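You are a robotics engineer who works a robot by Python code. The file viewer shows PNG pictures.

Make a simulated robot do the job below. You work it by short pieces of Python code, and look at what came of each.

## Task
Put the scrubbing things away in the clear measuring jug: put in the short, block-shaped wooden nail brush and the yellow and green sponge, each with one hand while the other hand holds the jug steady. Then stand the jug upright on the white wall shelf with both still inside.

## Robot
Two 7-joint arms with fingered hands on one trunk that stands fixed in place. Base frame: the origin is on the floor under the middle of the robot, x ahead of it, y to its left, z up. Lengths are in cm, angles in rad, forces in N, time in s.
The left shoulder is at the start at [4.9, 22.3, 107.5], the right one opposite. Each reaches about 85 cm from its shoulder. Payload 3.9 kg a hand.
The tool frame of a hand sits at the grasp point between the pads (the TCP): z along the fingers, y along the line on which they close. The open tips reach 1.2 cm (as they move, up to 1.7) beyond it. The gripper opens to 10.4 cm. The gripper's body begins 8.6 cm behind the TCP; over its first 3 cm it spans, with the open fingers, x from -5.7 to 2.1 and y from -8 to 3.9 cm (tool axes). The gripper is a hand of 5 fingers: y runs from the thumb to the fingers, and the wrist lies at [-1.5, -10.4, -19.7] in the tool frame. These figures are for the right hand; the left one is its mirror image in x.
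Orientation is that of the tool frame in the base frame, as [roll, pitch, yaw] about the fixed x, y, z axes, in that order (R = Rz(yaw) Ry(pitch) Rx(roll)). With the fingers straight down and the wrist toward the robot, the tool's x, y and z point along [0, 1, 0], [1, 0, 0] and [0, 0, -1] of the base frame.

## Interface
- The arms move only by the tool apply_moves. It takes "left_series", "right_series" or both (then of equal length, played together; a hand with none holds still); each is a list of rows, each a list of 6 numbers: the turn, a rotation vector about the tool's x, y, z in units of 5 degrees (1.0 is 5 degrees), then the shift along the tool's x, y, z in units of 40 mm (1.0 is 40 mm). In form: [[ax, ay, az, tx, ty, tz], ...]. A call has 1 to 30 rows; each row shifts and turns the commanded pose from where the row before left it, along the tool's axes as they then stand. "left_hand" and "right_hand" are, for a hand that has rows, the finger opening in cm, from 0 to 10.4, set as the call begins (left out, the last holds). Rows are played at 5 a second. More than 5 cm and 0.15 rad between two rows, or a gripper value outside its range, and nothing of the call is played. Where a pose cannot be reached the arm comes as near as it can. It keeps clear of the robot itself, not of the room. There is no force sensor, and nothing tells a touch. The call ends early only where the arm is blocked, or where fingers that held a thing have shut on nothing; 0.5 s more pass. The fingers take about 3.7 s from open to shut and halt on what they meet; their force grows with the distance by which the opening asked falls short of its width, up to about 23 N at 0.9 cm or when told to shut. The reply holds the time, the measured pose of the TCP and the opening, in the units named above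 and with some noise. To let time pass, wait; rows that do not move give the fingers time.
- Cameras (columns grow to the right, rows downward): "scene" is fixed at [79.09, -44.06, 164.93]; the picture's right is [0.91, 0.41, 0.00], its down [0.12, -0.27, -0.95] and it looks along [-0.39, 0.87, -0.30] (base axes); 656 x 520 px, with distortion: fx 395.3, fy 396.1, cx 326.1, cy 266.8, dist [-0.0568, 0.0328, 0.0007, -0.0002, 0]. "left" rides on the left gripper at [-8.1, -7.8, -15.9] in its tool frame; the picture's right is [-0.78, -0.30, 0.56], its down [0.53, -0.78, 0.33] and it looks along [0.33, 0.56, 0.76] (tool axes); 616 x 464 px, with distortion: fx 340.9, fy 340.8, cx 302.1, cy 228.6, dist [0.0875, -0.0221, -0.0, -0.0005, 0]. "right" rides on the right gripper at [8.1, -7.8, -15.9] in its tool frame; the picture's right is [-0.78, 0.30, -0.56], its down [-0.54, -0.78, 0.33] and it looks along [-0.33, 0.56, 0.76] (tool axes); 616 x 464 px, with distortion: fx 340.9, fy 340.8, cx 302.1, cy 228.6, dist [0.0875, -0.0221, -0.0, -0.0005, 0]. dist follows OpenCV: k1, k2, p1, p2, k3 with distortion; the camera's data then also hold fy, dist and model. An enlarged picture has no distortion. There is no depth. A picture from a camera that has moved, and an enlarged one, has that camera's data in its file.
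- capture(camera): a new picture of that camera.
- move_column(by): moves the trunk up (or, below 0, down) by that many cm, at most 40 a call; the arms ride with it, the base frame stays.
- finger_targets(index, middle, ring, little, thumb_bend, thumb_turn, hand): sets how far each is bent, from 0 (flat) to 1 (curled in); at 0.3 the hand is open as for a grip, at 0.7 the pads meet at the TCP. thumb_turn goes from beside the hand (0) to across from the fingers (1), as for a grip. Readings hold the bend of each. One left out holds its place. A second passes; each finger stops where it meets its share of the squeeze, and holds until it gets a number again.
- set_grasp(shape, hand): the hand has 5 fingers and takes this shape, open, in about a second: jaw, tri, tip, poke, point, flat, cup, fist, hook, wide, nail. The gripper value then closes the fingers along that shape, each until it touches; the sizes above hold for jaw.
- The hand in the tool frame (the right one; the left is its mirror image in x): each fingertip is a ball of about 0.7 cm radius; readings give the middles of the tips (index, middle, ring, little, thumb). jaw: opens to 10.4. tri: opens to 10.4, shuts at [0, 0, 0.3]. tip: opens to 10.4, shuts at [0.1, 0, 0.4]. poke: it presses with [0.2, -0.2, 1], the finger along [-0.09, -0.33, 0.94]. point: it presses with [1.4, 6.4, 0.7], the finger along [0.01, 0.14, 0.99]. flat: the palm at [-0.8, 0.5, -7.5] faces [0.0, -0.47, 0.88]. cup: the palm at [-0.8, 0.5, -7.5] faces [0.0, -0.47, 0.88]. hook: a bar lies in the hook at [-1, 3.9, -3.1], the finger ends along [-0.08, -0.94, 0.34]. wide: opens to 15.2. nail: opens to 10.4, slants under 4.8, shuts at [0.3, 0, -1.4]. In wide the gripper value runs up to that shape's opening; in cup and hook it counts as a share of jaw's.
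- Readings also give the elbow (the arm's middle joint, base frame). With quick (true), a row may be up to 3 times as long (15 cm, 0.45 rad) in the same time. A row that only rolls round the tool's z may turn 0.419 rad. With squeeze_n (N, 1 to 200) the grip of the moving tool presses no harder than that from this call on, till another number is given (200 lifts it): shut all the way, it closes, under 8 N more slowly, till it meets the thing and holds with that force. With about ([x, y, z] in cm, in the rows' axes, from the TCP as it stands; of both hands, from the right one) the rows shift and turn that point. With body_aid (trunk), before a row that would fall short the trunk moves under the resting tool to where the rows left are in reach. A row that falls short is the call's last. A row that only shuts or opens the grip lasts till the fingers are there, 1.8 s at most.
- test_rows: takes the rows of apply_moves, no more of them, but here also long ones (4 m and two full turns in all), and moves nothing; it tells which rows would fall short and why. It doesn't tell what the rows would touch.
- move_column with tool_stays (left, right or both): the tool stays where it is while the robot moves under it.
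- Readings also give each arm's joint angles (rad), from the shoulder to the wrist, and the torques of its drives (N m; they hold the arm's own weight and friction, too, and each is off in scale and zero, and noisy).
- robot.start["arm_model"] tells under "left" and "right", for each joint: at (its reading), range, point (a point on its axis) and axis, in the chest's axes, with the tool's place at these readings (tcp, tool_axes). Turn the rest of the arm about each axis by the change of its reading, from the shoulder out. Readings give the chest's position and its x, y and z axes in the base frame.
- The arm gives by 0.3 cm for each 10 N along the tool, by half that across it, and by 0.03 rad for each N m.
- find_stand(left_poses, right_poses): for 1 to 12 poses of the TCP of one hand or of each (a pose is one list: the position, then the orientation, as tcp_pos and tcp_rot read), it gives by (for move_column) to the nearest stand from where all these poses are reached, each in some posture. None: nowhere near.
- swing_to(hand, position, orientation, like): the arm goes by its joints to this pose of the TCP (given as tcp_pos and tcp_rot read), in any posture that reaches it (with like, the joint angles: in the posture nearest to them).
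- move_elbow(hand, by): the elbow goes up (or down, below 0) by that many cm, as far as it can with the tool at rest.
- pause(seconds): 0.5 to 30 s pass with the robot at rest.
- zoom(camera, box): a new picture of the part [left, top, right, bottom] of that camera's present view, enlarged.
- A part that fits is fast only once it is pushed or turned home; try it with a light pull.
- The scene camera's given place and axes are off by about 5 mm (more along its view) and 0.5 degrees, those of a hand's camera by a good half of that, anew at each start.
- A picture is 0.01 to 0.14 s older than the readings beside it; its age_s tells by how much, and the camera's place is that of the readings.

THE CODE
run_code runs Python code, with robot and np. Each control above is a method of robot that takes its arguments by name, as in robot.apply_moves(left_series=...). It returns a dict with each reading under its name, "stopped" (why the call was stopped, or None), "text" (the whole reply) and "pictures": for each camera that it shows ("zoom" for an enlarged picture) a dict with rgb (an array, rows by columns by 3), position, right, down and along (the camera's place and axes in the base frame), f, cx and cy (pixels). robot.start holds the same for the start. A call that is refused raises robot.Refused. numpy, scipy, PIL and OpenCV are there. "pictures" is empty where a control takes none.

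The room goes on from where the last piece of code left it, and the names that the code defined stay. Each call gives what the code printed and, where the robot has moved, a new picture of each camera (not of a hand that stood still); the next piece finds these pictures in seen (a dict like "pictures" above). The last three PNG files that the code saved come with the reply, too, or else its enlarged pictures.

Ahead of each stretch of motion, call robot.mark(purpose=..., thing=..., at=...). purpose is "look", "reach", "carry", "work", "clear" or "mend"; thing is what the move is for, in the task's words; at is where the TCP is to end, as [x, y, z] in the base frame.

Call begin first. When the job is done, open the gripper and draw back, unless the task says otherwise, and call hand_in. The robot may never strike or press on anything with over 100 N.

Request:
begin()

```text
The code runs in /workdir/runs/start0.
clock: 0.0
left_tcp_pos: [47.59, 22.4, 138.39]
left_tcp_rot: [-3.14, 0.002, 1.569]
left_gripper_width: 10.35
left_shape: jaw
left_bend: [0.3, 0.3, 0.3, 0.3, 0.3, 0.97]
left_fingertips: [[-0.45, 5.78, 0.26], [1.08, 5.92, 0.37], [2.77, 5.99, -0.03], [4.24, 5.65, -1.93], [0.03, -5.93, 0.19]]
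left_joint angles: [2.62, 0.37, -1.286, 0.745, 1.463, -2.011, 0.389]
left_joint torques: [11.23, -1.81, 3.06, -0.01, -0.17, 0.67, -0.06]
left_elbow: [23.5, 32.38, 132.58]
right_tcp_pos: [46.45, -10.87, 138.44]
right_tcp_rot: [-3.141, 0.0, 1.569]
right_gripper_width: 10.36
right_shape: jaw
right_bend: [0.3, 0.3, 0.3, 0.3, 0.3, 0.97]
right_fingertips: [[0.6, 5.83, 0.27], [-1.09, 5.88, 0.48], [-2.82, 5.9, 0.06], [-4.28, 5.67, -1.92], [-0.01, -5.92, 0.24]]
right_joint angles: [2.69, 0.176, -1.445, 0.714, -1.485, 1.939, -2.566]
right_joint torques: [11.38, 0.86, 2.56, -1.89, -0.43, -0.73, 0.02]
right_elbow: [22.88, -25.92, 134.82]
trunk travel left (down, up): [-19.6, 19.5]
chest position: [1.12, 0.0, 107.93]
chest axes: [[0.9905, -0.0001, -0.1376], [0.0, 1.0, -0.0005], [0.1376, 0.0005, 0.9905]]
at 0 s; pictures: scene, right, left
```

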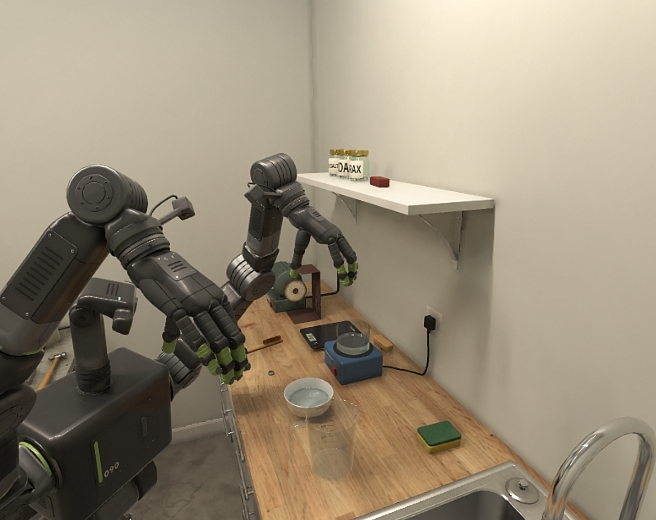

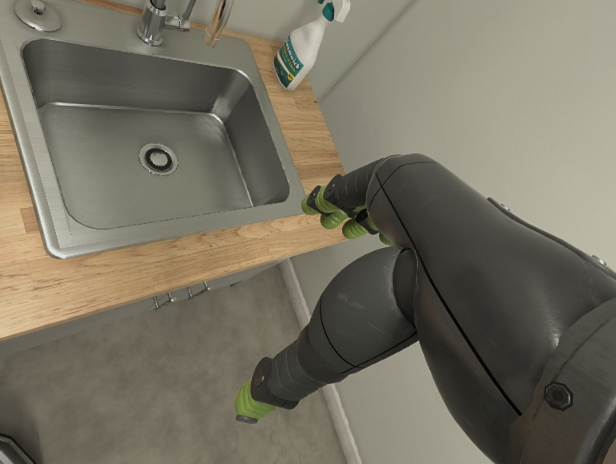

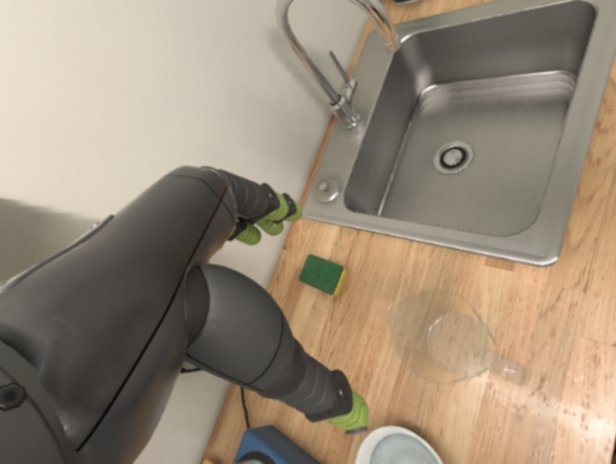

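```python
import json
print(robot.start.keys())
print(robot.start['arm_model'])
for k,v in robot.start['pictures'].items():
    print(k,{a:b for a,b in v.items() if a!='rgb'})
z1=robot.zoom(camera='scene',box=[270,370,400,500])
z2=robot.zoom(camera='scene',box=[310,290,420,390])
z3=robot.zoom(camera='scene',box=[220,250,360,390])
print({a:b for a,b in z1['pictures']['zoom'].items() if a!='rgb'})
```

```text
dict_keys(['stopped', 'text', 'clock', 'left_tcp_pos', 'left_tcp_rot', 'left_gripper_width', 'left_shape', 'left_bend', 'left_fingertips', 'left_joint angles', 'left_joint torques', 'left_elbow', 'right_tcp_pos', 'right_tcp_rot', 'right_gripper_width', 'right_shape', 'right_bend', 'right_fingertips', 'right_joint angles', 'right_joint torques', 'right_elbow', 'trunk travel left (down, up)', 'chest position', 'chest axes', 'pictures', 'arm_model'])
{'left': {'at': [2.62009, 0.37001, -1.28718, 0.74543, 1.46189, -2.01079, 0.38851], 'range': [[-1.15192, 2.96706], [-0.40143, 2.56563], [-2.56563, 2.56563], [0.03491, 2.51327], [-2.86234, 2.86234], [-2.00713, 2.00713], [-3.00197, 3.00197]], 'point': [[3.84, 15.3, 0.06], [3.84, 22.25, 0.06], [8.4, 25.8, 8.01], [18.88, 32.29, 27.45], [22.45, 30.79, 36.54], [28.47, 23.76, 54.9], [32.35, 23.76, 51.01]], 'axis': [[0.0001, -1.0, -0.0005], [-0.8678, -0.0003, 0.497], [-0.4633, -0.3613, -0.8092], [0.8834, -0.2607, -0.3894], [-0.2928, 0.3418, -0.893], [-0.2677, -0.9259, -0.2666], [-0.7059, 0.0001, 0.7083]], 'slides': [False, False, False, False, False, False, False], 'tcp': [41.52, 22.26, 36.8], 'tool_axes': [[-0.0007, 1.0, -0.0008], [0.9905, 0.0008, 0.1374], [0.1374, -0.0007, -0.9905]]}, 'right': {'at': [2.68955, 0.17558, -1.44548, 0.71349, -1.48493, 1.93871, -2.56528], 'range': [[-1.15192, 2.96706], [-0.40143, 2.56563], [-2.56563, 2.56563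], [0.03491, 2.51327], [-2.86234, 2.86234], [-2.00713, 2.00713], [-3.00197, 3.00197]], 'point': [[3.85, -15.41, 0.04], [3.85, -22.36, 0.04], [8.06, -24.08, 8.75], [17.82, -26.15, 29.49], [21.34, -22.95, 38.15], [27.52, -12.53, 54.77], [31.4, -12.53, 50.88]], 'axis': [[0.0001, -1.0, -0.0005], [0.9001, 0.0003, -0.4356], [0.4289, -0.1752, 0.8862], [-0.9026, -0.1233, 0.4125], [0.3001, 0.5068, 0.8082], [-0.385, 0.8395, -0.3835], [0.7064, 0.0006, -0.7078]], 'slides': [False, False, False, False, False, False, False], 'tcp': [40.59, -11.01, 36.68], 'tool_axes': [[0.0009, 1.0, 0.0017], [0.9904, -0.0011, 0.1382], [0.1382, 0.0016, -0.9904]]}}
scene {'position': array([ 79.09, -44.06, 164.93]), 'right': array([0.9123, 0.4096, 0.    ]), 'down': array([ 0.1228, -0.2735, -0.954 ]), 'along': array([-0.3908,  0.8703, -0.2998]), 'f': 395.3, 'cx': 326.1, 'cy': 266.8, 'fy': 396.1, 'dist': array([-0.0568,  0.0328,  0.0007, -0.0002,  0.    ]), 'model': 'radial', 'age_s': 0.088}
right {'position': array([ 38.75,  -2.88, 154.6 ]), 'right': array([ 0.2959, -0.7758,  0.5573]), 'down': array([-0.7766, -0.5351, -0.3326]), 'along': array([ 0.5561, -0.3343, -0.7608]), 'f': 340.9, 'cx': 302.1, 'cy': 228.6, 'fy': 340.8, 'dist': array([ 0.0875, -0.0221, -0.    , -0.0005,  0.    ]), 'model': 'radial', 'age_s': 0.093}
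left {'position': array([ 39.73,  14.31, 154.52]), 'right': array([-0.2953, -0.7769, -0.556 ]), 'down': array([-0.7785,  0.5331, -0.3314]), 'along': array([ 0.5539,  0.335 , -0.7622]), 'f': 340.9, 'cx': 302.1, 'cy': 228.6, 'fy': 340.8, 'dist': array([ 0.0875, -0.0221, -0.    , -0.0005,  0.    ]), 'model': 'radial', 'age_s': 0.093}
{'position': array([ 79.09, -44.06, 164.93]), 'right': array([0.9123, 0.4096, 0.    ]), 'down': array([ 0.1228, -0.2735, -0.954 ]), 'along': array([-0.3908,  0.8703, -0.2998]), 'f': 1545.9, 'cx': 292.3, 'cy': -404.2, 'age_s': 0.088}
at 0 s; pictures: 002_zoom.png, 003_zoom.png, 004_zoom.png
```

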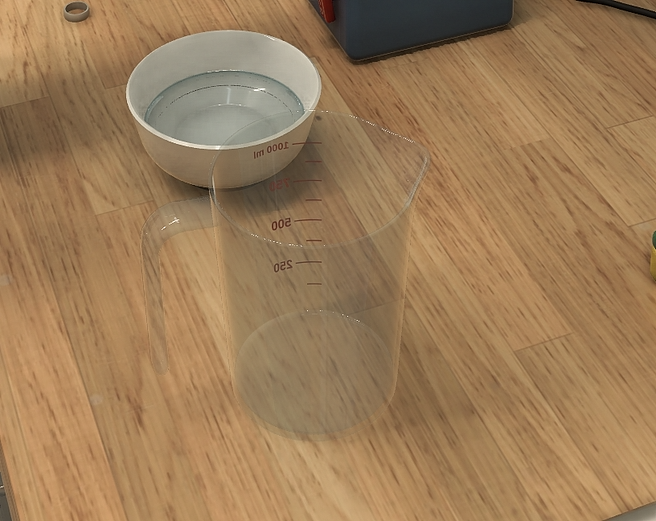

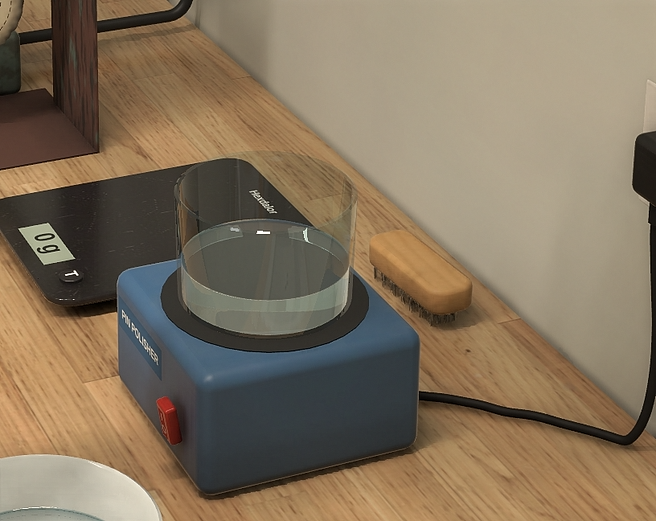

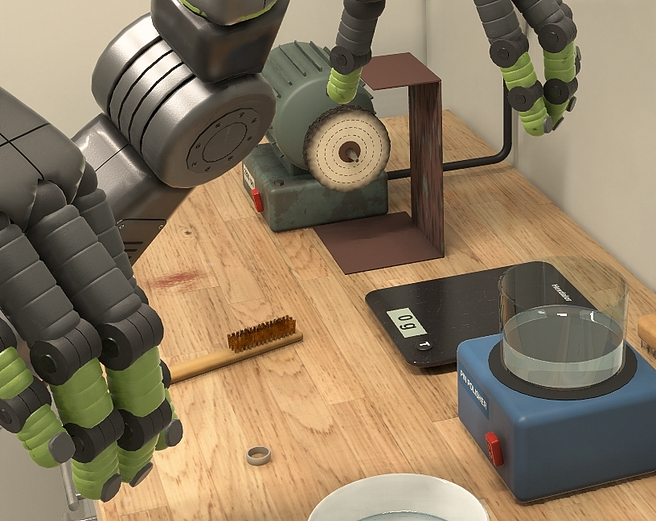

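```python
Z={'jug_s':z1['pictures']['zoom'],'pol_s':z2['pictures']['zoom'],'far_s':z3['pictures']['zoom']}
S0=robot.start['pictures']
Z['jug_l']=robot.zoom(camera='left',box=[370,270,550,410])['pictures']['zoom']
Z['sp_l']=robot.zoom(camera='left',box=[270,235,375,315])['pictures']['zoom']
Z['sp_s']=robot.zoom(camera='scene',box=[390,395,495,480])['pictures']['zoom']
```

```text
at 0 s; pictures: 005_zoom.png, 006_zoom.png, 007_zoom.png
```

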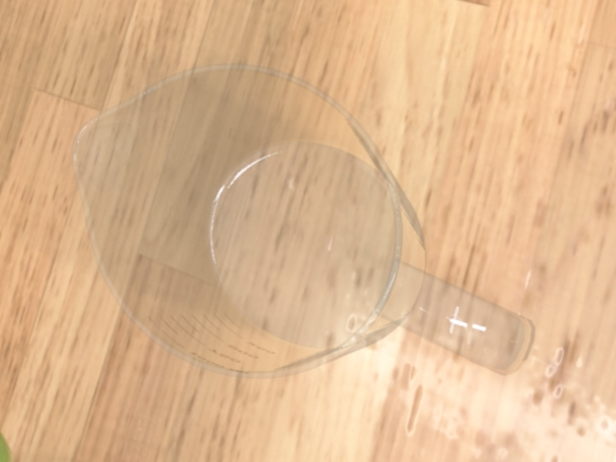

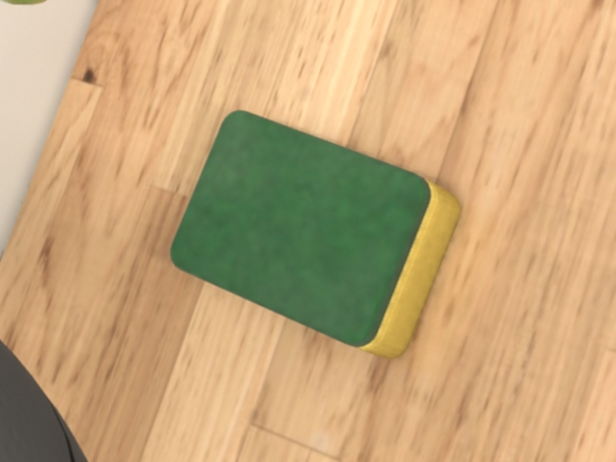

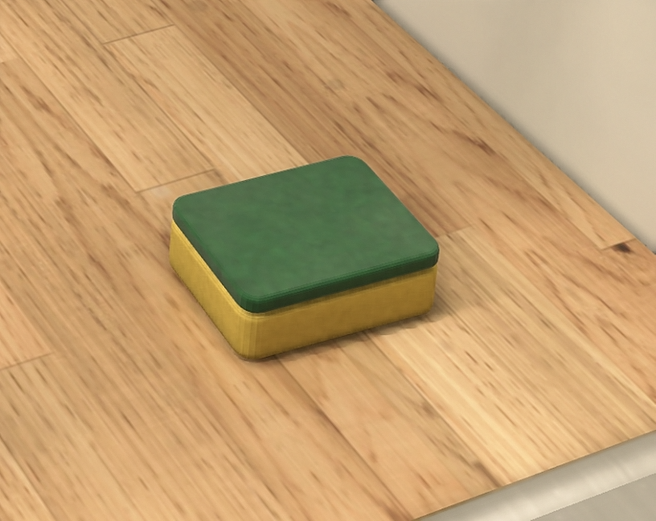

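```python
Z['shelf_s']=robot.zoom(camera='scene',box=[290,120,510,290])['pictures']['zoom']
Z['br_s']=robot.zoom(camera='scene',box=[350,315,420,370])['pictures']['zoom']
Z['low_l']=robot.zoom(camera='left',box=[180,330,460,464])['pictures']['zoom']
```

```text
at 0 s; pictures: 008_zoom.png, 009_zoom.png, 010_zoom.png
```

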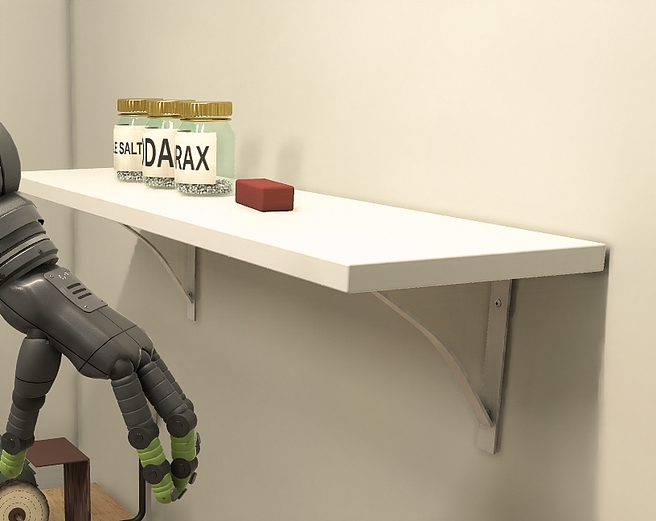

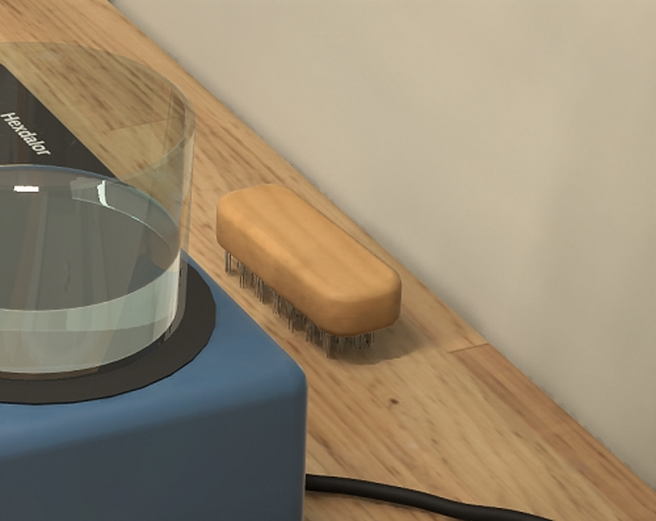

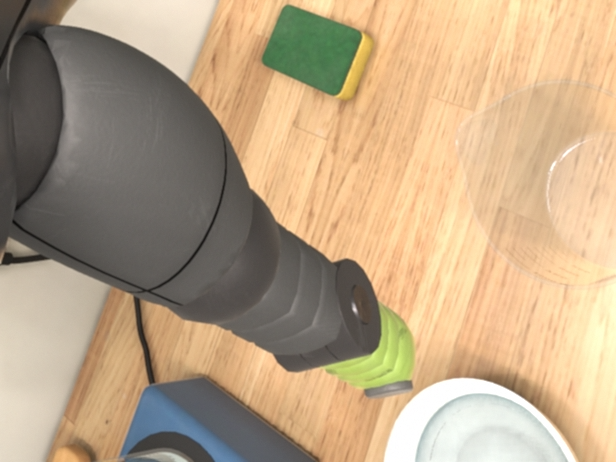

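```python
import cv2
from scipy.spatial.transform import Rotation as Rot
from scipy.optimize import least_squares
np.set_printoptions(precision=2,suppress=True,linewidth=150)
def ray(P,u,v):
    if 'dist' in P and P.get('dist') is not None:
        K=np.array([[P['f'],0,P['cx']],[0,P.get('fy',P['f']),P['cy']],[0,0,1.]])
        x,y=cv2.undistortPoints(np.array([[[u,v]]],float),K,np.array(P['dist']))[0,0]
    else:
        x=(u-P['cx'])/P['f'];y=(v-P['cy'])/P['f']
    d=np.array(P['along'])+x*np.array(P['right'])+y*np.array(P['down'])
    return np.array(P['position'],float),d/np.linalg.norm(d)
def proj(P,X):
    X=np.atleast_2d(X)-np.array(P['position'])
    c=np.stack([X@P['right'],X@P['down'],X@P['along']],1)
    if 'dist' in P and P.get('dist') is not None:
        K=np.array([[P['f'],0,P['cx']],[0,P.get('fy',P['f']),P['cy']],[0,0,1.]])
        return cv2.projectPoints(c,np.zeros(3),np.zeros(3),K,np.array(P['dist']))[0][:,0]
    return np.stack([P['cx']+P['f']*c[:,0]/c[:,2],P['cy']+P['f']*c[:,1]/c[:,2]],1)
def tri(*obs):
    A=np.zeros((3,3));b=np.zeros(3);rs=[]
    for P,u,v in obs:
        o,d=ray(P,u,v);M=np.eye(3)-np.outer(d,d);A+=M;b+=M@o;rs.append((o,M))
    X=np.linalg.solve(A,b)
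    return X,[round(float(np.linalg.norm(M@(X-o))),2) for o,M in rs]
def onp(P,u,v,val,ax=2):
    o,d=ray(P,u,v);return o+d*(val-o[ax])/d[ax]
a,b=Z['sp_s'],Z['sp_l']
print('knot',tri((a,621,248),(b,89,76)))
print('plank corner',tri((a,602,248),(b,102,86)))
print('plank corner wall',tri((a,635,238),(b,72,77)))
print('plank',tri((a,137,191),(b,252,425)))
print('sponge top',tri((a,246,305),(b,434,180)),tri((a,443,252),(b,231,106)),tri((a,354,152),(b,167,264)),tri((a,168,198),(b,371,351)),sep='\n')
a,b=Z['jug_s'],Z['jug_l']
print('spout',tri((a,430,157),(b,77,138)))
print('bottom centre',tri((a,315,372),(b,315,245)))
print('handle',tri((a,147,222),(b,524,346)))
```

```text
knot (array([83.51, 48.15, 93.1 ]), [0.94, 0.94])
plank corner (array([82.74, 47.73, 93.14]), [0.98, 0.98])
plank corner wall (array([84.01, 48.97, 93.1 ]), [1.0, 1.0])
plank (array([64.79, 44.51, 93.79]), [0.77, 0.77])
sponge top
(array([69.75, 35.04, 95.97]), [0.89, 0.89])
(array([76.66, 41.21, 96.04]), [0.89, 0.89])
(array([72.45, 45.9 , 96.08]), [0.94, 0.94])
(array([65.56, 39.58, 96.15]), [1.04, 1.04])
spout (array([ 54.81,  27.95, 106.74]), [0.7, 0.7])
bottom centre (array([49.34, 23.47, 93.09]), [0.86, 0.86])
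handle (array([ 41.93,  17.2 , 106.18]), [0.77, 0.77])
at 0 s; pictures: none, as the robot has not moved
```

```python
from PIL import Image, ImageDraw
def Rm(rpy): return Rot.from_euler('xyz',rpy).as_matrix()
def tips(r,h):
    return np.array(r[h+'_tcp_pos'])+np.array(r[h+'_fingertips'])@Rm(r[h+'_tcp_rot']).T
def overlay(P,pts,name,rad=None,lines=None,scale=1):
    im=Image.fromarray(np.asarray(P['rgb']).astype(np.uint8))
    if scale!=1: im=im.resize((im.width*scale,im.height*scale),Image.LANCZOS)
    d=ImageDraw.Draw(im)
    for X in (pts if pts is not None else []):
        u,v=(proj(P,X)[0]+.5)*scale-.5
        d.line([u-3,v,u+3,v],fill='red');d.line([u,v-3,u,v+3],fill='red')
        if rad:
            rr=scale*rad*P['f']/((X-P['position'])@P['along']);d.ellipse([u-rr,v-rr,u+rr,v+rr],outline='red')
    for L in (lines or []):
        uv=(proj(P,np.array(L))+.5)*scale-.5;d.line([tuple(p) for p in uv],fill='blue')
    im.save(name)
r0=robot.start
Z['rh_s']=robot.zoom(camera='scene',box=[150,310,260,397])['pictures']['zoom']
Z['lh_s']=robot.zoom(camera='scene',box=[275,220,375,300])['pictures']['zoom']
overlay(Z['rh_s'],tips(r0,'right'),'a.png',0.7)
overlay(Z['lh_s'],tips(r0,'left'),'b.png',0.7)
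overlay(S0['left'],tips(r0,'left'),'c.png',0.7,scale=2)
```

```text
at 0 s; pictures: a.png, b.png, c.png
```

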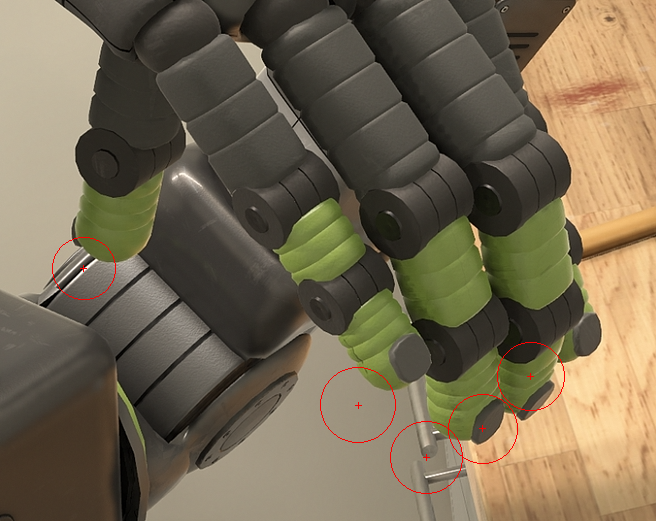

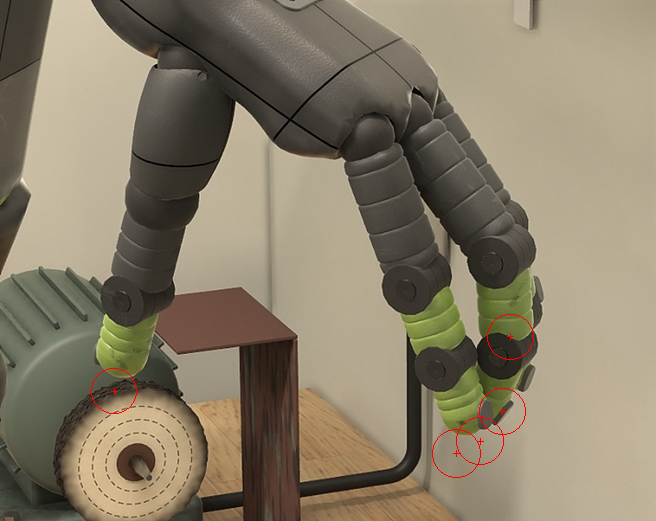

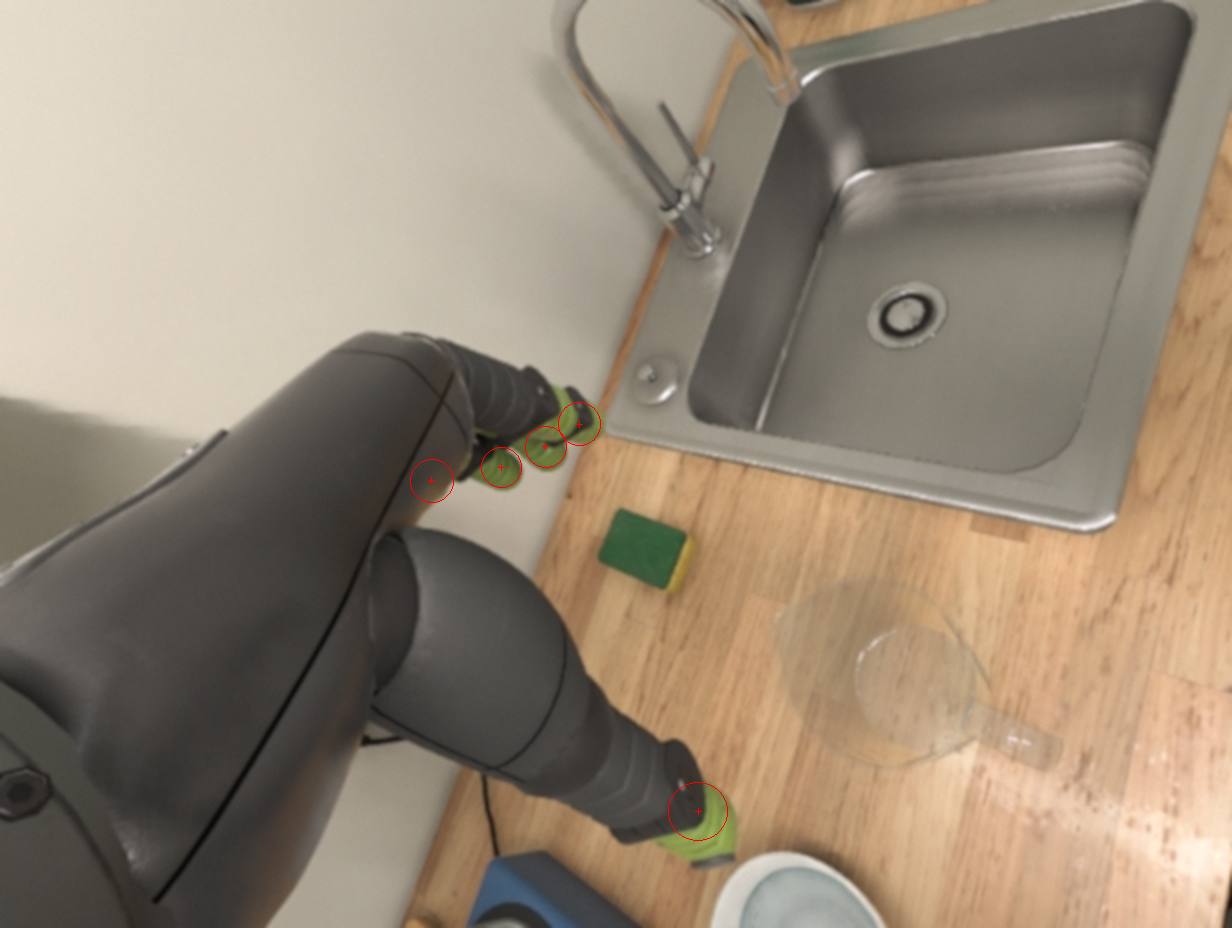

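```python
Z['sk_s']=robot.zoom(camera='scene',box=[450,432,560,520])['pictures']['zoom']
Z['sk_l']=robot.zoom(camera='left',box=[290,100,580,318])['pictures']['zoom']
Z['sk_r']=robot.zoom(camera='right',box=[0,0,400,300])['pictures']['zoom']
```

```text
at 0 s; pictures: 013_zoom.png, 014_zoom.png, 015_zoom.png
```

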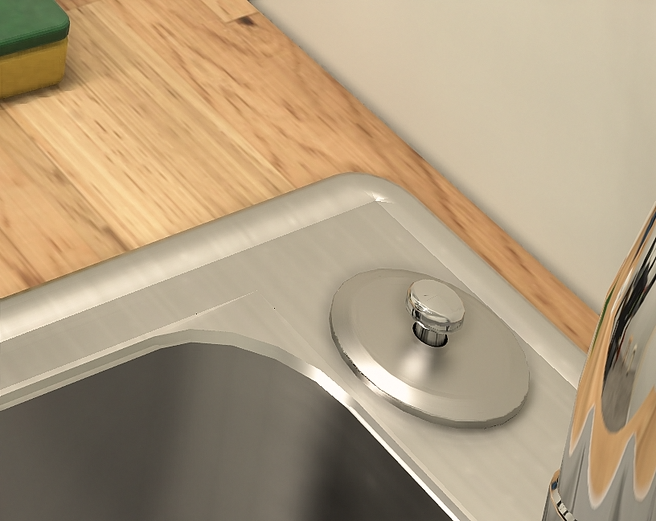

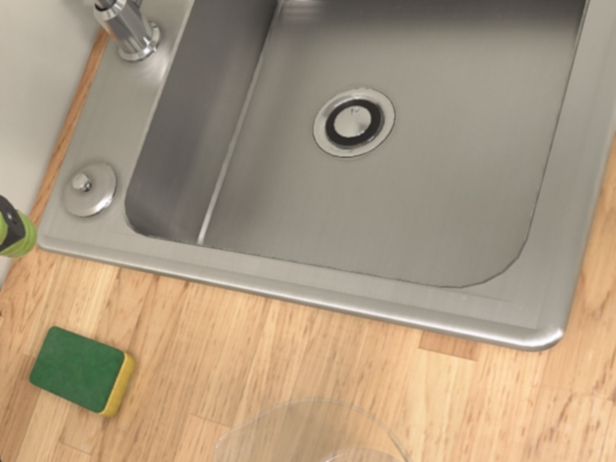

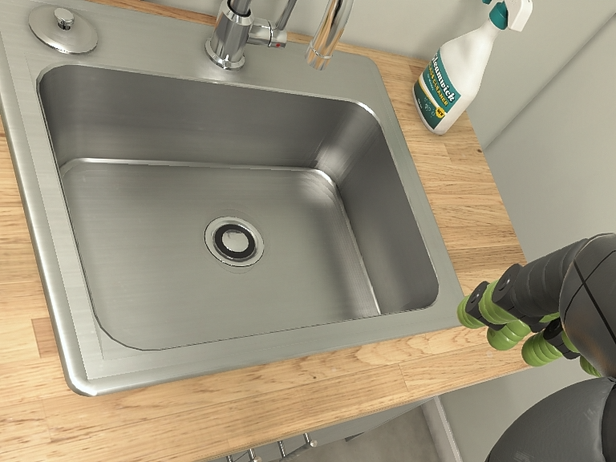

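```python
def corr(P,p):
    # p: rotvec(3) and shift(3) in the camera's own axes
    C=np.stack([P['right'],P['down'],P['along']],1)
    C2=C@Rot.from_rotvec(p[:3]).as_matrix()
    Q=dict(P);Q['right'],Q['down'],Q['along']=C2.T;Q['position']=P['position']+C@p[3:6];return Q
known=[] # (cam,P,u,v,X,sigma_cm)
tr,tl=tips(r0,'right'),tips(r0,'left')
for X,uv in [(tr[4],(108,232)),(tr[3],(388,355)),(tr[2],(462,406)),(tr[1],(518,378)),(tr[0],(563,330))]: known.append(('s',Z['rh_s'],*uv,X,0.15))
for X,uv in [(tl[4],(120,354)),(tl[0],(461,410))]: known.append(('s',Z['lh_s'],*uv,X,0.15))
for X,uv in [(tl[2],(251,234.5)),(tl[1],(273,224))]: known.append(('l',S0['left'],*uv,X,0.12))
a,b=Z['sp_s'],Z['sp_l']
ties=[ # (obs, on counter?)
 ([('s',a,621,248),('l',b,89,76)],1),([('s',a,602,248),('l',b,102,86)],1),([('s',a,137,191),('l',b,252,425)],1),
 ([('s',a,472,228),('l',b,152,185)],1),
 ([('s',a,246,305),('l',b,434,180)],0),([('s',a,443,252),('l',b,231,106)],0),([('s',a,354,152),('l',b,167,264)],0),([('s',a,168,198),('l',b,371,351)],0),
 ([('s',Z['jug_s'],430,157),('l',Z['jug_l'],77,138)],0),
 ([('s',Z['sk_s'],436,299),('l',Z['sk_l'],79,182),('r',Z['sk_r'],63,15)],0),
 ([('l',Z['sk_l'],353,121),('r',Z['sk_r'],235,241)],0),
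 ([('l',Z['sk_l'],419,348),('r',Z['sk_r'],31,319)],1),
 ([('l',Z['sk_l'],476,361),('r',Z['sk_r'],40,358)],1),
]
CI={'s':0,'l':1,'r':2}
def BA():
    X0=[tri(*[(P,u,v) for c,P,u,v in o])[0] for o,_ in ties]
    def res(x):
        p=x[:18].reshape(3,6);zc=x[18];Xs=x[19:].reshape(-1,3);r=[]
        r+=list(p[0,:3]/0.009)+list(p[0,3:]/[.5,.5,.8])
        for i in (1,2): r+=list(p[i,:3]/0.006)+list(p[i,3:]/.3)
        def e(c,P,u,v,X):
            Q=corr(P,p[CI[c]]);o,d=ray(Q,u,v);w=X-o;w=w-d*(w@d);return np.array([w@Q['right'],w@Q['down']])
        for c,P,u,v,X,s in known: r+=list(e(c,P,u,v,X)/s)
        for (o,onc),X in zip(ties,Xs):
            for c,P,u,v in o: r+=list(e(c,P,u,v,X)/0.1)
            if onc: r.append((X[2]-zc)/0.03)
        return np.array(r)
    s=least_squares(res,np.r_[np.zeros(18),93,np.ravel(X0)])
    cov=np.linalg.inv(s.jac.T@s.jac)
    print('rms',np.sqrt(np.mean(s.fun**2)),'max',abs(s.fun).max(),'zc',s.x[18],np.sqrt(cov[18,18]))
    p=s.x[:18].reshape(3,6);print(np.degrees(p[:,:3]),p[:,3:],sep='\n');print(s.x[19:].reshape(-1,3));print(np.sqrt(np.diag(cov))[19:25])
    return p,s.x[18]
CP,ZC=BA()
def C(P,c): return corr(P,CP[CI[c]])
def ortho(P,z,x0,x1,y0,y1,s=8,W=None):
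    xs=np.arange(x1,x0,-1/s);ys=np.arange(y1,y0,-1/s)
    Y,X=np.meshgrid(ys,xs);pts=np.stack([X.ravel(),Y.ravel(),np.full(X.size,z)],1)
    if W is not None: pts=pts@W.T
    uv=proj(P,pts).reshape(X.shape+(2,)).astype(np.float32)
    im=cv2.remap(np.asarray(P['rgb']).astype(np.uint8),uv[...,0],uv[...,1],cv2.INTER_CUBIC)
    im=Image.fromarray(im);d=ImageDraw.Draw(im)
    for x in range(int(np.ceil(x0/10))*10,int(x1)+1,10):
        for y in range(int(np.ceil(y0/10))*10,int(y1)+1,10):
            u,v=(y1-y)*s,(x1-x)*s;d.line([u-3,v,u+3,v],fill='red');d.line([u,v-3,u,v+3],fill='red');d.text((u+2,v+2),f'{x},{y}',fill='red')
    return im
ortho(C(S0['scene'],'s'),ZC,-20,100,-10,130,7).save('a.png')
ortho(C(S0['left'],'l'),ZC,20,130,-50,90,7).save('b.png')
```

```text
rms 2.2673827548789562 max 11.888327459087595 zc 92.64158550980369 0.4747409653704066
[[ 0.22  0.7   0.73]
 [ 0.34  0.06 -0.77]
 [ 0.31  0.48 -0.08]]
[[-1.24  1.53  0.81]
 [-0.05 -0.01 -0.08]
 [ 0.14  0.04 -0.02]]
[[ 83.39  47.41  92.64]
 [ 82.64  47.01  92.64]
 [ 64.84  44.31  92.66]
 [ 77.41  46.23  92.63]
 [ 69.69  34.32  95.58]
 [ 76.6   40.55  95.5 ]
 [ 72.44  45.31  95.45]
 [ 65.56  38.91  95.66]
 [ 54.86  27.39 106.24]
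 [ 90.16  31.74  95.06]
 [ 89.16   4.49  77.25]
 [ 58.43  12.87  92.64]
 [ 55.59  10.05  92.64]]
[0.33 0.48 0.48 0.32 0.47 0.48]
at 0 s; pictures: a.png, b.png
```

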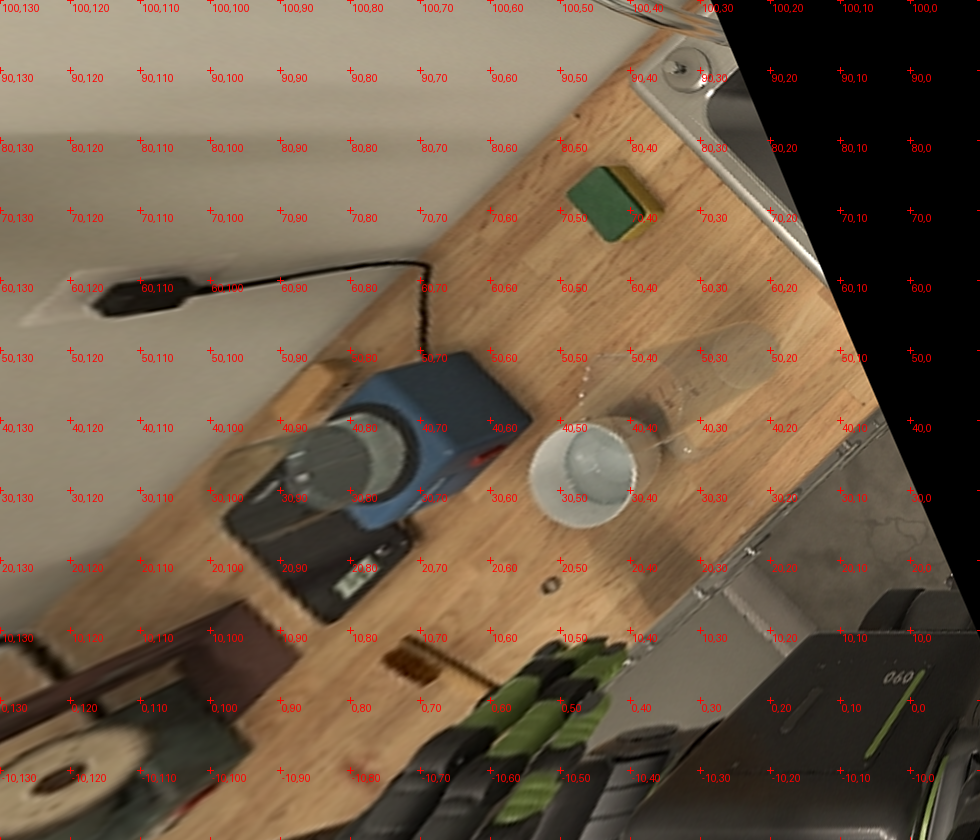

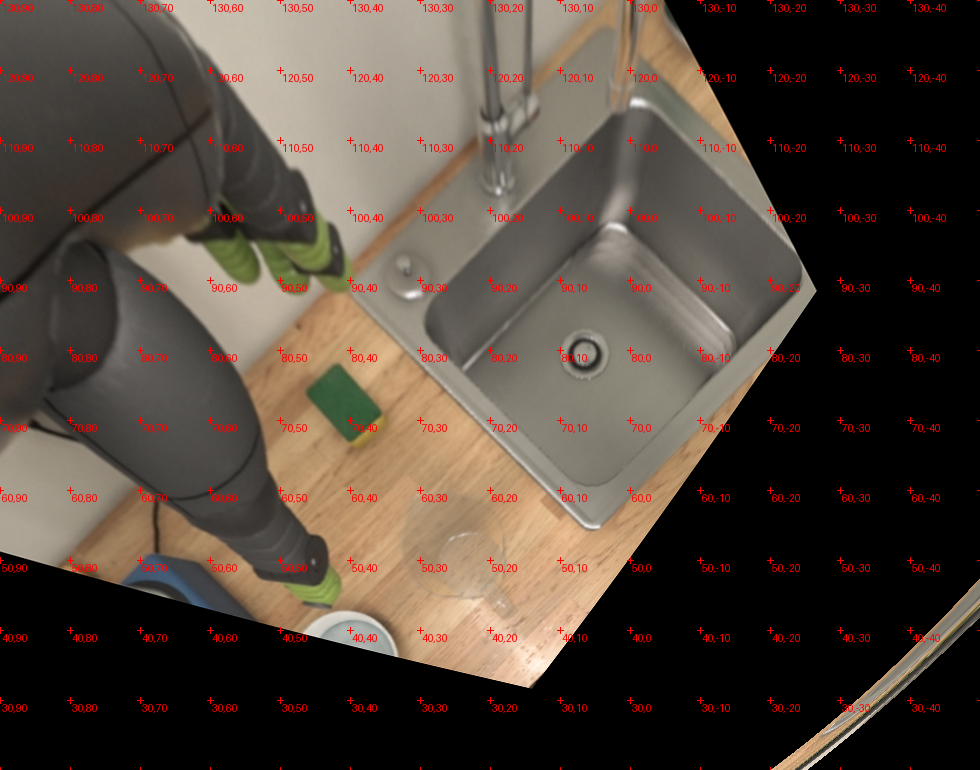

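```python
for o,_ in ties: print(tri(*[(C(P,c),u,v) for c,P,u,v in o]))
print(proj(C(Z['sp_s'],'s'),onp(C(Z['sp_l'],'l'),252,425,ZC)),proj(C(Z['sp_s'],'s'),onp(C(Z['sp_l'],'l'),152,185,ZC)))
```

```text
(array([83.47, 47.54, 92.44]), [0.1, 0.1])
(array([82.7 , 47.11, 92.49]), [0.15, 0.15])
(array([64.77, 43.85, 93.33]), [1.35, 1.35])
(array([77.51, 46.45, 92.32]), [0.18, 0.18])
(array([69.69, 34.32, 95.59]), [0.17, 0.17])
(array([76.6 , 40.55, 95.5 ]), [0.1, 0.1])
(array([72.44, 45.31, 95.45]), [0.24, 0.24])
(array([65.55, 38.92, 95.66]), [0.41, 0.41])
(array([ 54.85,  27.39, 106.24]), [0.18, 0.18])
(array([90.16, 31.74, 95.05]), [0.12, 0.09, 0.04])
(array([89.15,  4.49, 77.26]), [0.1, 0.1])
(array([58.37, 12.84, 92.84]), [0.06, 0.06])
(array([55.64, 10.05, 92.46]), [0.01, 0.01])
[[199.78 172.86]] [[459.69 226.85]]
at 0 s; pictures: none, as the robot has not moved
```

```python
ties[2]=([('s',Z['sp_s'],215,170),('l',Z['sp_l'],252,425)],1)
CP,ZC=BA()
Z['mid_s']=robot.zoom(camera='scene',box=[210,330,450,520])['pictures']['zoom']
Z['brl']=robot.zoom(camera='left',box=[185,385,290,464])['pictures']['zoom']
Z['body']=robot.zoom(camera='scene',box=[0,140,380,520])['pictures']['zoom']
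```

```text
rms 0.45000950327574 max 1.5840824126556385 zc 90.67079269330452 0.502022758418756
[[-0.56  0.1   0.66]
 [-0.06 -0.11  0.04]
 [-0.07  0.15  0.1 ]]
[[-0.34  0.44 -0.65]
 [-0.04 -0.09  0.36]
 [ 0.04  0.05 -0.01]]
[[ 84.3   48.83  90.67]
 [ 83.52  48.43  90.67]
 [ 67.01  46.9   90.67]
 [ 78.14  47.64  90.67]
 [ 70.19  35.37  93.82]
 [ 77.24  41.66  93.86]
 [ 72.98  46.51  93.82]
 [ 65.94  40.07  93.9 ]
 [ 54.96  28.16 104.91]
 [ 91.18  32.71  93.29]
 [ 90.33   4.96  74.02]
 [ 58.61  13.6   90.67]
 [ 55.68  10.71  90.67]]
[0.34 0.5  0.5  0.33 0.5  0.5 ]
at 0 s; pictures: 016_zoom.png, 017_zoom.png, 018_zoom.png
```

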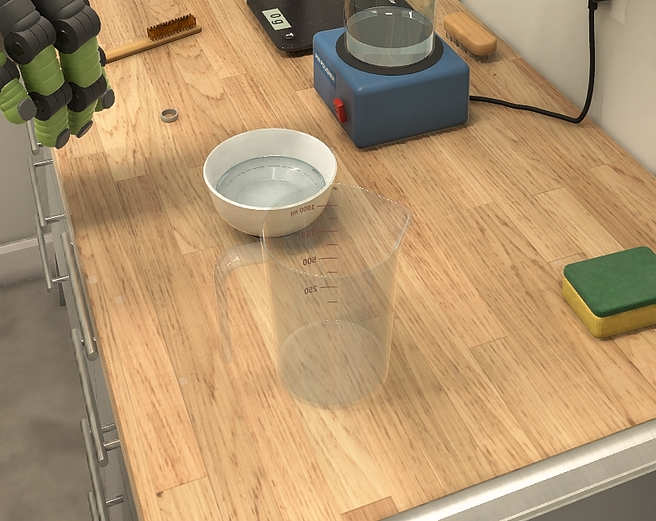

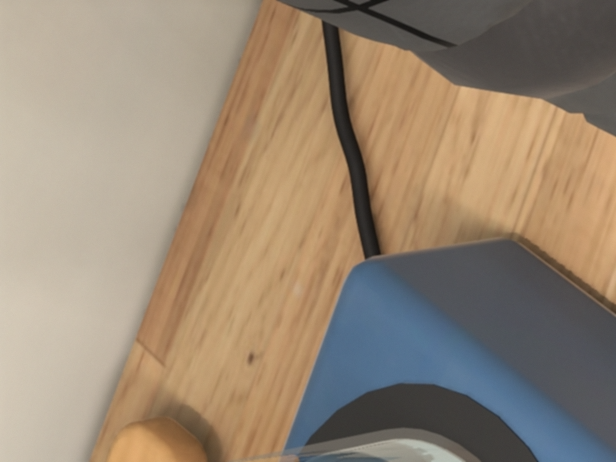

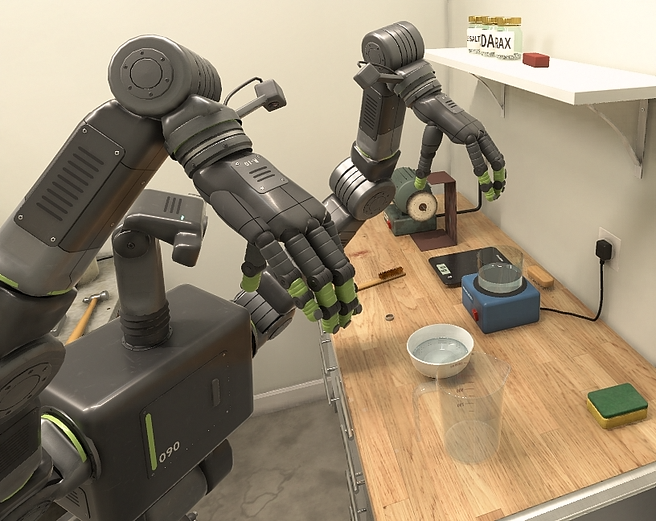

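```python
ties.append(([('s',Z['br_s'],393,401),('l',Z['brl'],251,358)],1))
ties.append(([('s',Z['br_s'],449,352),('l',Z['brl'],164,365)],1))
CP,ZC=BA()
s=lambda k:C(Z[k],'s')
l=lambda k:C(Z[k],'l')
W=[onp(s('br_s'),110,0,ZC),onp(s('br_s'),488,343,ZC),onp(s('br_s'),656,493,ZC),onp(s('sp_s'),375,0,ZC),onp(s('sp_s'),635,236,ZC),onp(l('brl'),136,340,ZC),onp(l('sp_l'),70,77,ZC)]
W=np.array(W);print(W)
u_,s_,vt=np.linalg.svd(W[:,:2]-W[:,:2].mean(0));n=vt[1]*np.sign(vt[1][0]);print('wall normal',n,np.degrees(np.arctan2(n[1],n[0])),W[:,:2]@n)
TH=np.arctan2(n[1],n[0]);WR=Rot.from_euler('z',TH).as_matrix() # wall frame -> base
w=lambda X:np.asarray(X)@WR
bw=lambda X:np.asarray(X)@WR.T
DW=(W[:,:2]@n).mean()
print('front edge',w(onp(s('mid_s'),141,520,ZC)),w(onp(s('mid_s'),53,160,ZC)))
def onw(P,u,v,val,ax=0):
    o,d=ray(P,u,v);o=w(o);d=w(d);return o+d*(val-o[ax])/d[ax]
sh=onw(s('shelf_s'),606,244,DW);print('shelf back corner top',sh,onw(s('shelf_s'),604,270,DW))
print('shelf front corner',onw(s('shelf_s'),350,266,sh[2],2),onw(s('shelf_s'),350,266,sh[1],1),'far',onw(s('shelf_s'),22,176,sh[2],2),onw(s('shelf_s'),113,167,sh[2],2))
print('back edge',onw(s('shelf_s'),300,191,DW))
print('red block',onw(s('shelf_s'),262,212,sh[2],2),onw(s('shelf_s'),294,210,sh[2],2),onw(s('shelf_s'),236,203,sh[2],2))
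print('bracket',onw(s('shelf_s'),495,453,DW),onw(s('shelf_s'),193,321,DW),onw(s('shelf_s'),374,292,sh[2]-2.2,2))
print('plug',onw(C(S0['scene'],'s'),434,322,DW))
print('polisher feet',[onw(s('pol_s'),u,v,ZC,2) for u,v in [(203,499),(418,452),(120,378)]])
pf=onw(s('pol_s'),203,499,ZC,2)
print('pol top',onw(s('pol_s'),203,378,pf[1]+.3,1))
print('brush bristle',[onw(s('br_s'),u,v,ZC,2) for u,v in [(228,274),(332,358),(373,346)]])
print('bowl',onw(s('jug_s'),224,90,ZC+5.5,2),onw(s('jug_s'),126,90,ZC+5.5,2),onw(s('jug_s'),321,88,ZC+5.5,2))
print('sponge',w([[70.19,35.37,93.82],[77.24,41.66,93.86],[72.98,46.51,93.82],[65.94,40.07,93.9]]))
print('shoulders',w([4.9,22.3,107.5]),w([4.9,-22.3,107.5]),'tcp',w(r0['left_tcp_pos']),w(r0['right_tcp_pos']))
```

```text
rms 0.4312303006710555 max 1.6350670467684996 zc 90.72851981231186 0.42285651008039626
[[-0.51  0.12  0.68]
 [-0.05 -0.1  -0.01]
 [-0.04  0.17  0.08]]
[[-0.37  0.5  -0.62]
 [-0.05 -0.09  0.37]
 [ 0.04  0.04 -0.  ]]
[[ 84.26  48.78  90.73]
 [ 83.49  48.38  90.73]
 [ 66.99  46.86  90.73]
 [ 78.12  47.59  90.73]
 [ 70.17  35.32  93.89]
 [ 77.22  41.62  93.91]
 [ 72.96  46.47  93.88]
 [ 65.92  40.02  93.97]
 [ 54.96  28.12 104.97]
 [ 91.15  32.68  93.34]
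 [ 90.32   4.95  74.11]
 [ 58.63  13.57  90.73]
 [ 55.7   10.69  90.73]
 [ 50.02  76.73  90.73]
 [ 51.07  81.11  90.73]]
[0.3  0.42 0.42 0.29 0.42 0.42]
[[ 28.38 106.71  90.73]
 [ 52.31  82.35  90.73]
 [ 60.42  74.22  90.73]
 [ 72.15  62.68  90.73]
 [ 84.74  49.79  90.73]
 [ 52.28  82.4   90.73]
 [ 84.86  49.72  90.73]]
wall normal [0.71 0.7 ] 44.792642039673595 [95.32 95.14 95.17 95.36 95.21 95.15 95.25]
front edge [ 32.73 -26.57  90.73] [32.65 21.85 90.73]
shelf back corner top [ 95.23 -14.41 150.84] [ 95.23 -14.53 148.76]
shelf front corner [ 70.91 -15.21 150.84] [ 71.43 -14.41 150.68] far [ 71.49  68.18 150.84] [ 88.04  76.4  150.84]
back edge [ 95.23  34.19 150.74]
red block [ 80.95  16.94 150.84] [ 84.65  17.04 150.84] [ 82.34  25.37 150.84]
bracket [ 95.23  -3.76 129.89] [ 95.23  63.3  129.61] [ 73.49 -14.62 148.64]
plug [ 95.23   4.76 110.07]
polisher feet [array([66.12, 10.29, 90.73]), array([80.57,  9.83, 90.73]), array([66.27, 24.86, 90.73])]
pol top [66.24 10.59 98.9 ]
brush bristle [array([88.28, 30.26, 90.73]), array([88.94, 22.87, 90.73]), array([90.87, 23.07, 90.73])]
bowl [53.24  3.51 96.23] [46.64  6.14 96.23] [59.84  1.12 96.23]
sponge [[ 74.73 -24.35  93.82]
 [ 84.17 -24.85  93.86]
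 [ 84.56 -18.41  93.82]
 [ 75.03 -18.02  93.9 ]]
shoulders [ 19.19  12.37 107.5 ] [-12.23 -19.28 107.5 ] tcp [ 49.55 -17.63 138.39] [ 25.31 -40.44 138.44]
at 0 s; pictures: none, as the robot has not moved
```

```python
def circ(c,r,z,n=72):
    t=np.linspace(0,2*np.pi,n);return bw(np.stack([c[0]+r*np.cos(t),c[1]+r*np.sin(t),np.full(n,z)],1))
rim_s=[(210,170),(213,195),(226,220),(255,239),(300,247),(345,243),(235,130),(270,115),(310,110)]
rim_l=[(235,64),(290,76),(340,108),(378,155),(399,210),(400,265),(380,315),(335,356),(260,377),(200,366),(150,335)]
bot_s=[(233,385),(250,415),(285,435),(320,439),(360,428),(390,400)]
bot_l=[(426,255),(421,290),(405,322)]
def res(x):
    r=[]
    for P,L,z,R in [(s('jug_s'),rim_s,x[3],x[2]),(l('jug_l'),rim_l,x[3],x[2]),(s('jug_s'),bot_s,ZC+.2,x[4]),(l('jug_l'),bot_l,ZC+.2,x[4])]:
        for u,v in L: r.append(np.linalg.norm(onw(P,u,v,z,2)[:2]-x[:2])-R)
    return r
f=least_squares(res,[51,-18,5,105,4.5]);print(f.x,np.array(f.fun));JUG=f.x
print('spout',w([54.96,28.12,104.97]))
for z in (102.5,103.5): print([onw(l('jug_l'),u,v,z,2) for u,v in [(402,262),(381,315),(533,320),(513,375)]])
hb=JUG[1]
print([onw(s('jug_s'),u,v,hb-1.0,1) for u,v in [(216,212),(216,229),(170,222),(143,250),(158,255),(152,372),(168,370),(172,238)]])
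L=[circ(JUG,JUG[2],JUG[3]),circ(JUG,JUG[4],ZC)]
overlay(s('jug_s'),None,'a.png',lines=L,scale=2);overlay(l('jug_l'),None,'b.png',lines=L)
Z['h_s']=robot.zoom(camera='scene',box=[270,405,355,473])['pictures']['zoom']
im=Z['h_s']['rgb'].astype(float);g=im[...,2]/(im[...,0]+1);g=cv2.GaussianBlur(g,(0,0),1);g=np.clip((g-.4)/.35,0,1);Image.fromarray(np.hstack([im.astype(np.uint8),np.repeat((g*255).astype(np.uint8)[...,None],3,2)])).save('c.png')
```

```text
[ 51.59 -18.01   5.95 105.31   4.93] [-0.03 -0.08  0.15  0.2   0.01 -0.04  0.18  0.07 -0.01  0.06  0.   -0.08 -0.1  -0.05  0.    0.   -0.07 -0.07 -0.06 -0.08 -0.01 -0.04 -0.05 -0.04
 -0.02  0.06  0.02  0.01  0.08]
spout [ 58.81 -18.77 104.97]
[array([ 46.03, -18.54, 102.5 ]), array([ 46.24, -16.38, 102.5 ]), array([ 41.61, -18.19, 102.5 ]), array([ 41.79, -16.12, 102.5 ])]
[array([ 45.88, -18.53, 103.5 ]), array([ 46.09, -16.41, 103.5 ]), array([ 41.55, -18.19, 103.5 ]), array([ 41.72, -16.15, 103.5 ])]
[array([ 45.45, -19.01, 105.33]), array([ 45.42, -19.01, 104.19]), array([ 42.78, -19.01, 105.48]), array([ 41.18, -19.01, 104.11]), array([ 42.02, -19.01, 103.51]), array([ 41.36, -19.01,  95.6 ]), array([ 42.3 , -19.01,  95.4 ]), array([ 42.86, -19.01, 104.39])]
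at 0 s; pictures: a.png, b.png, c.png
```

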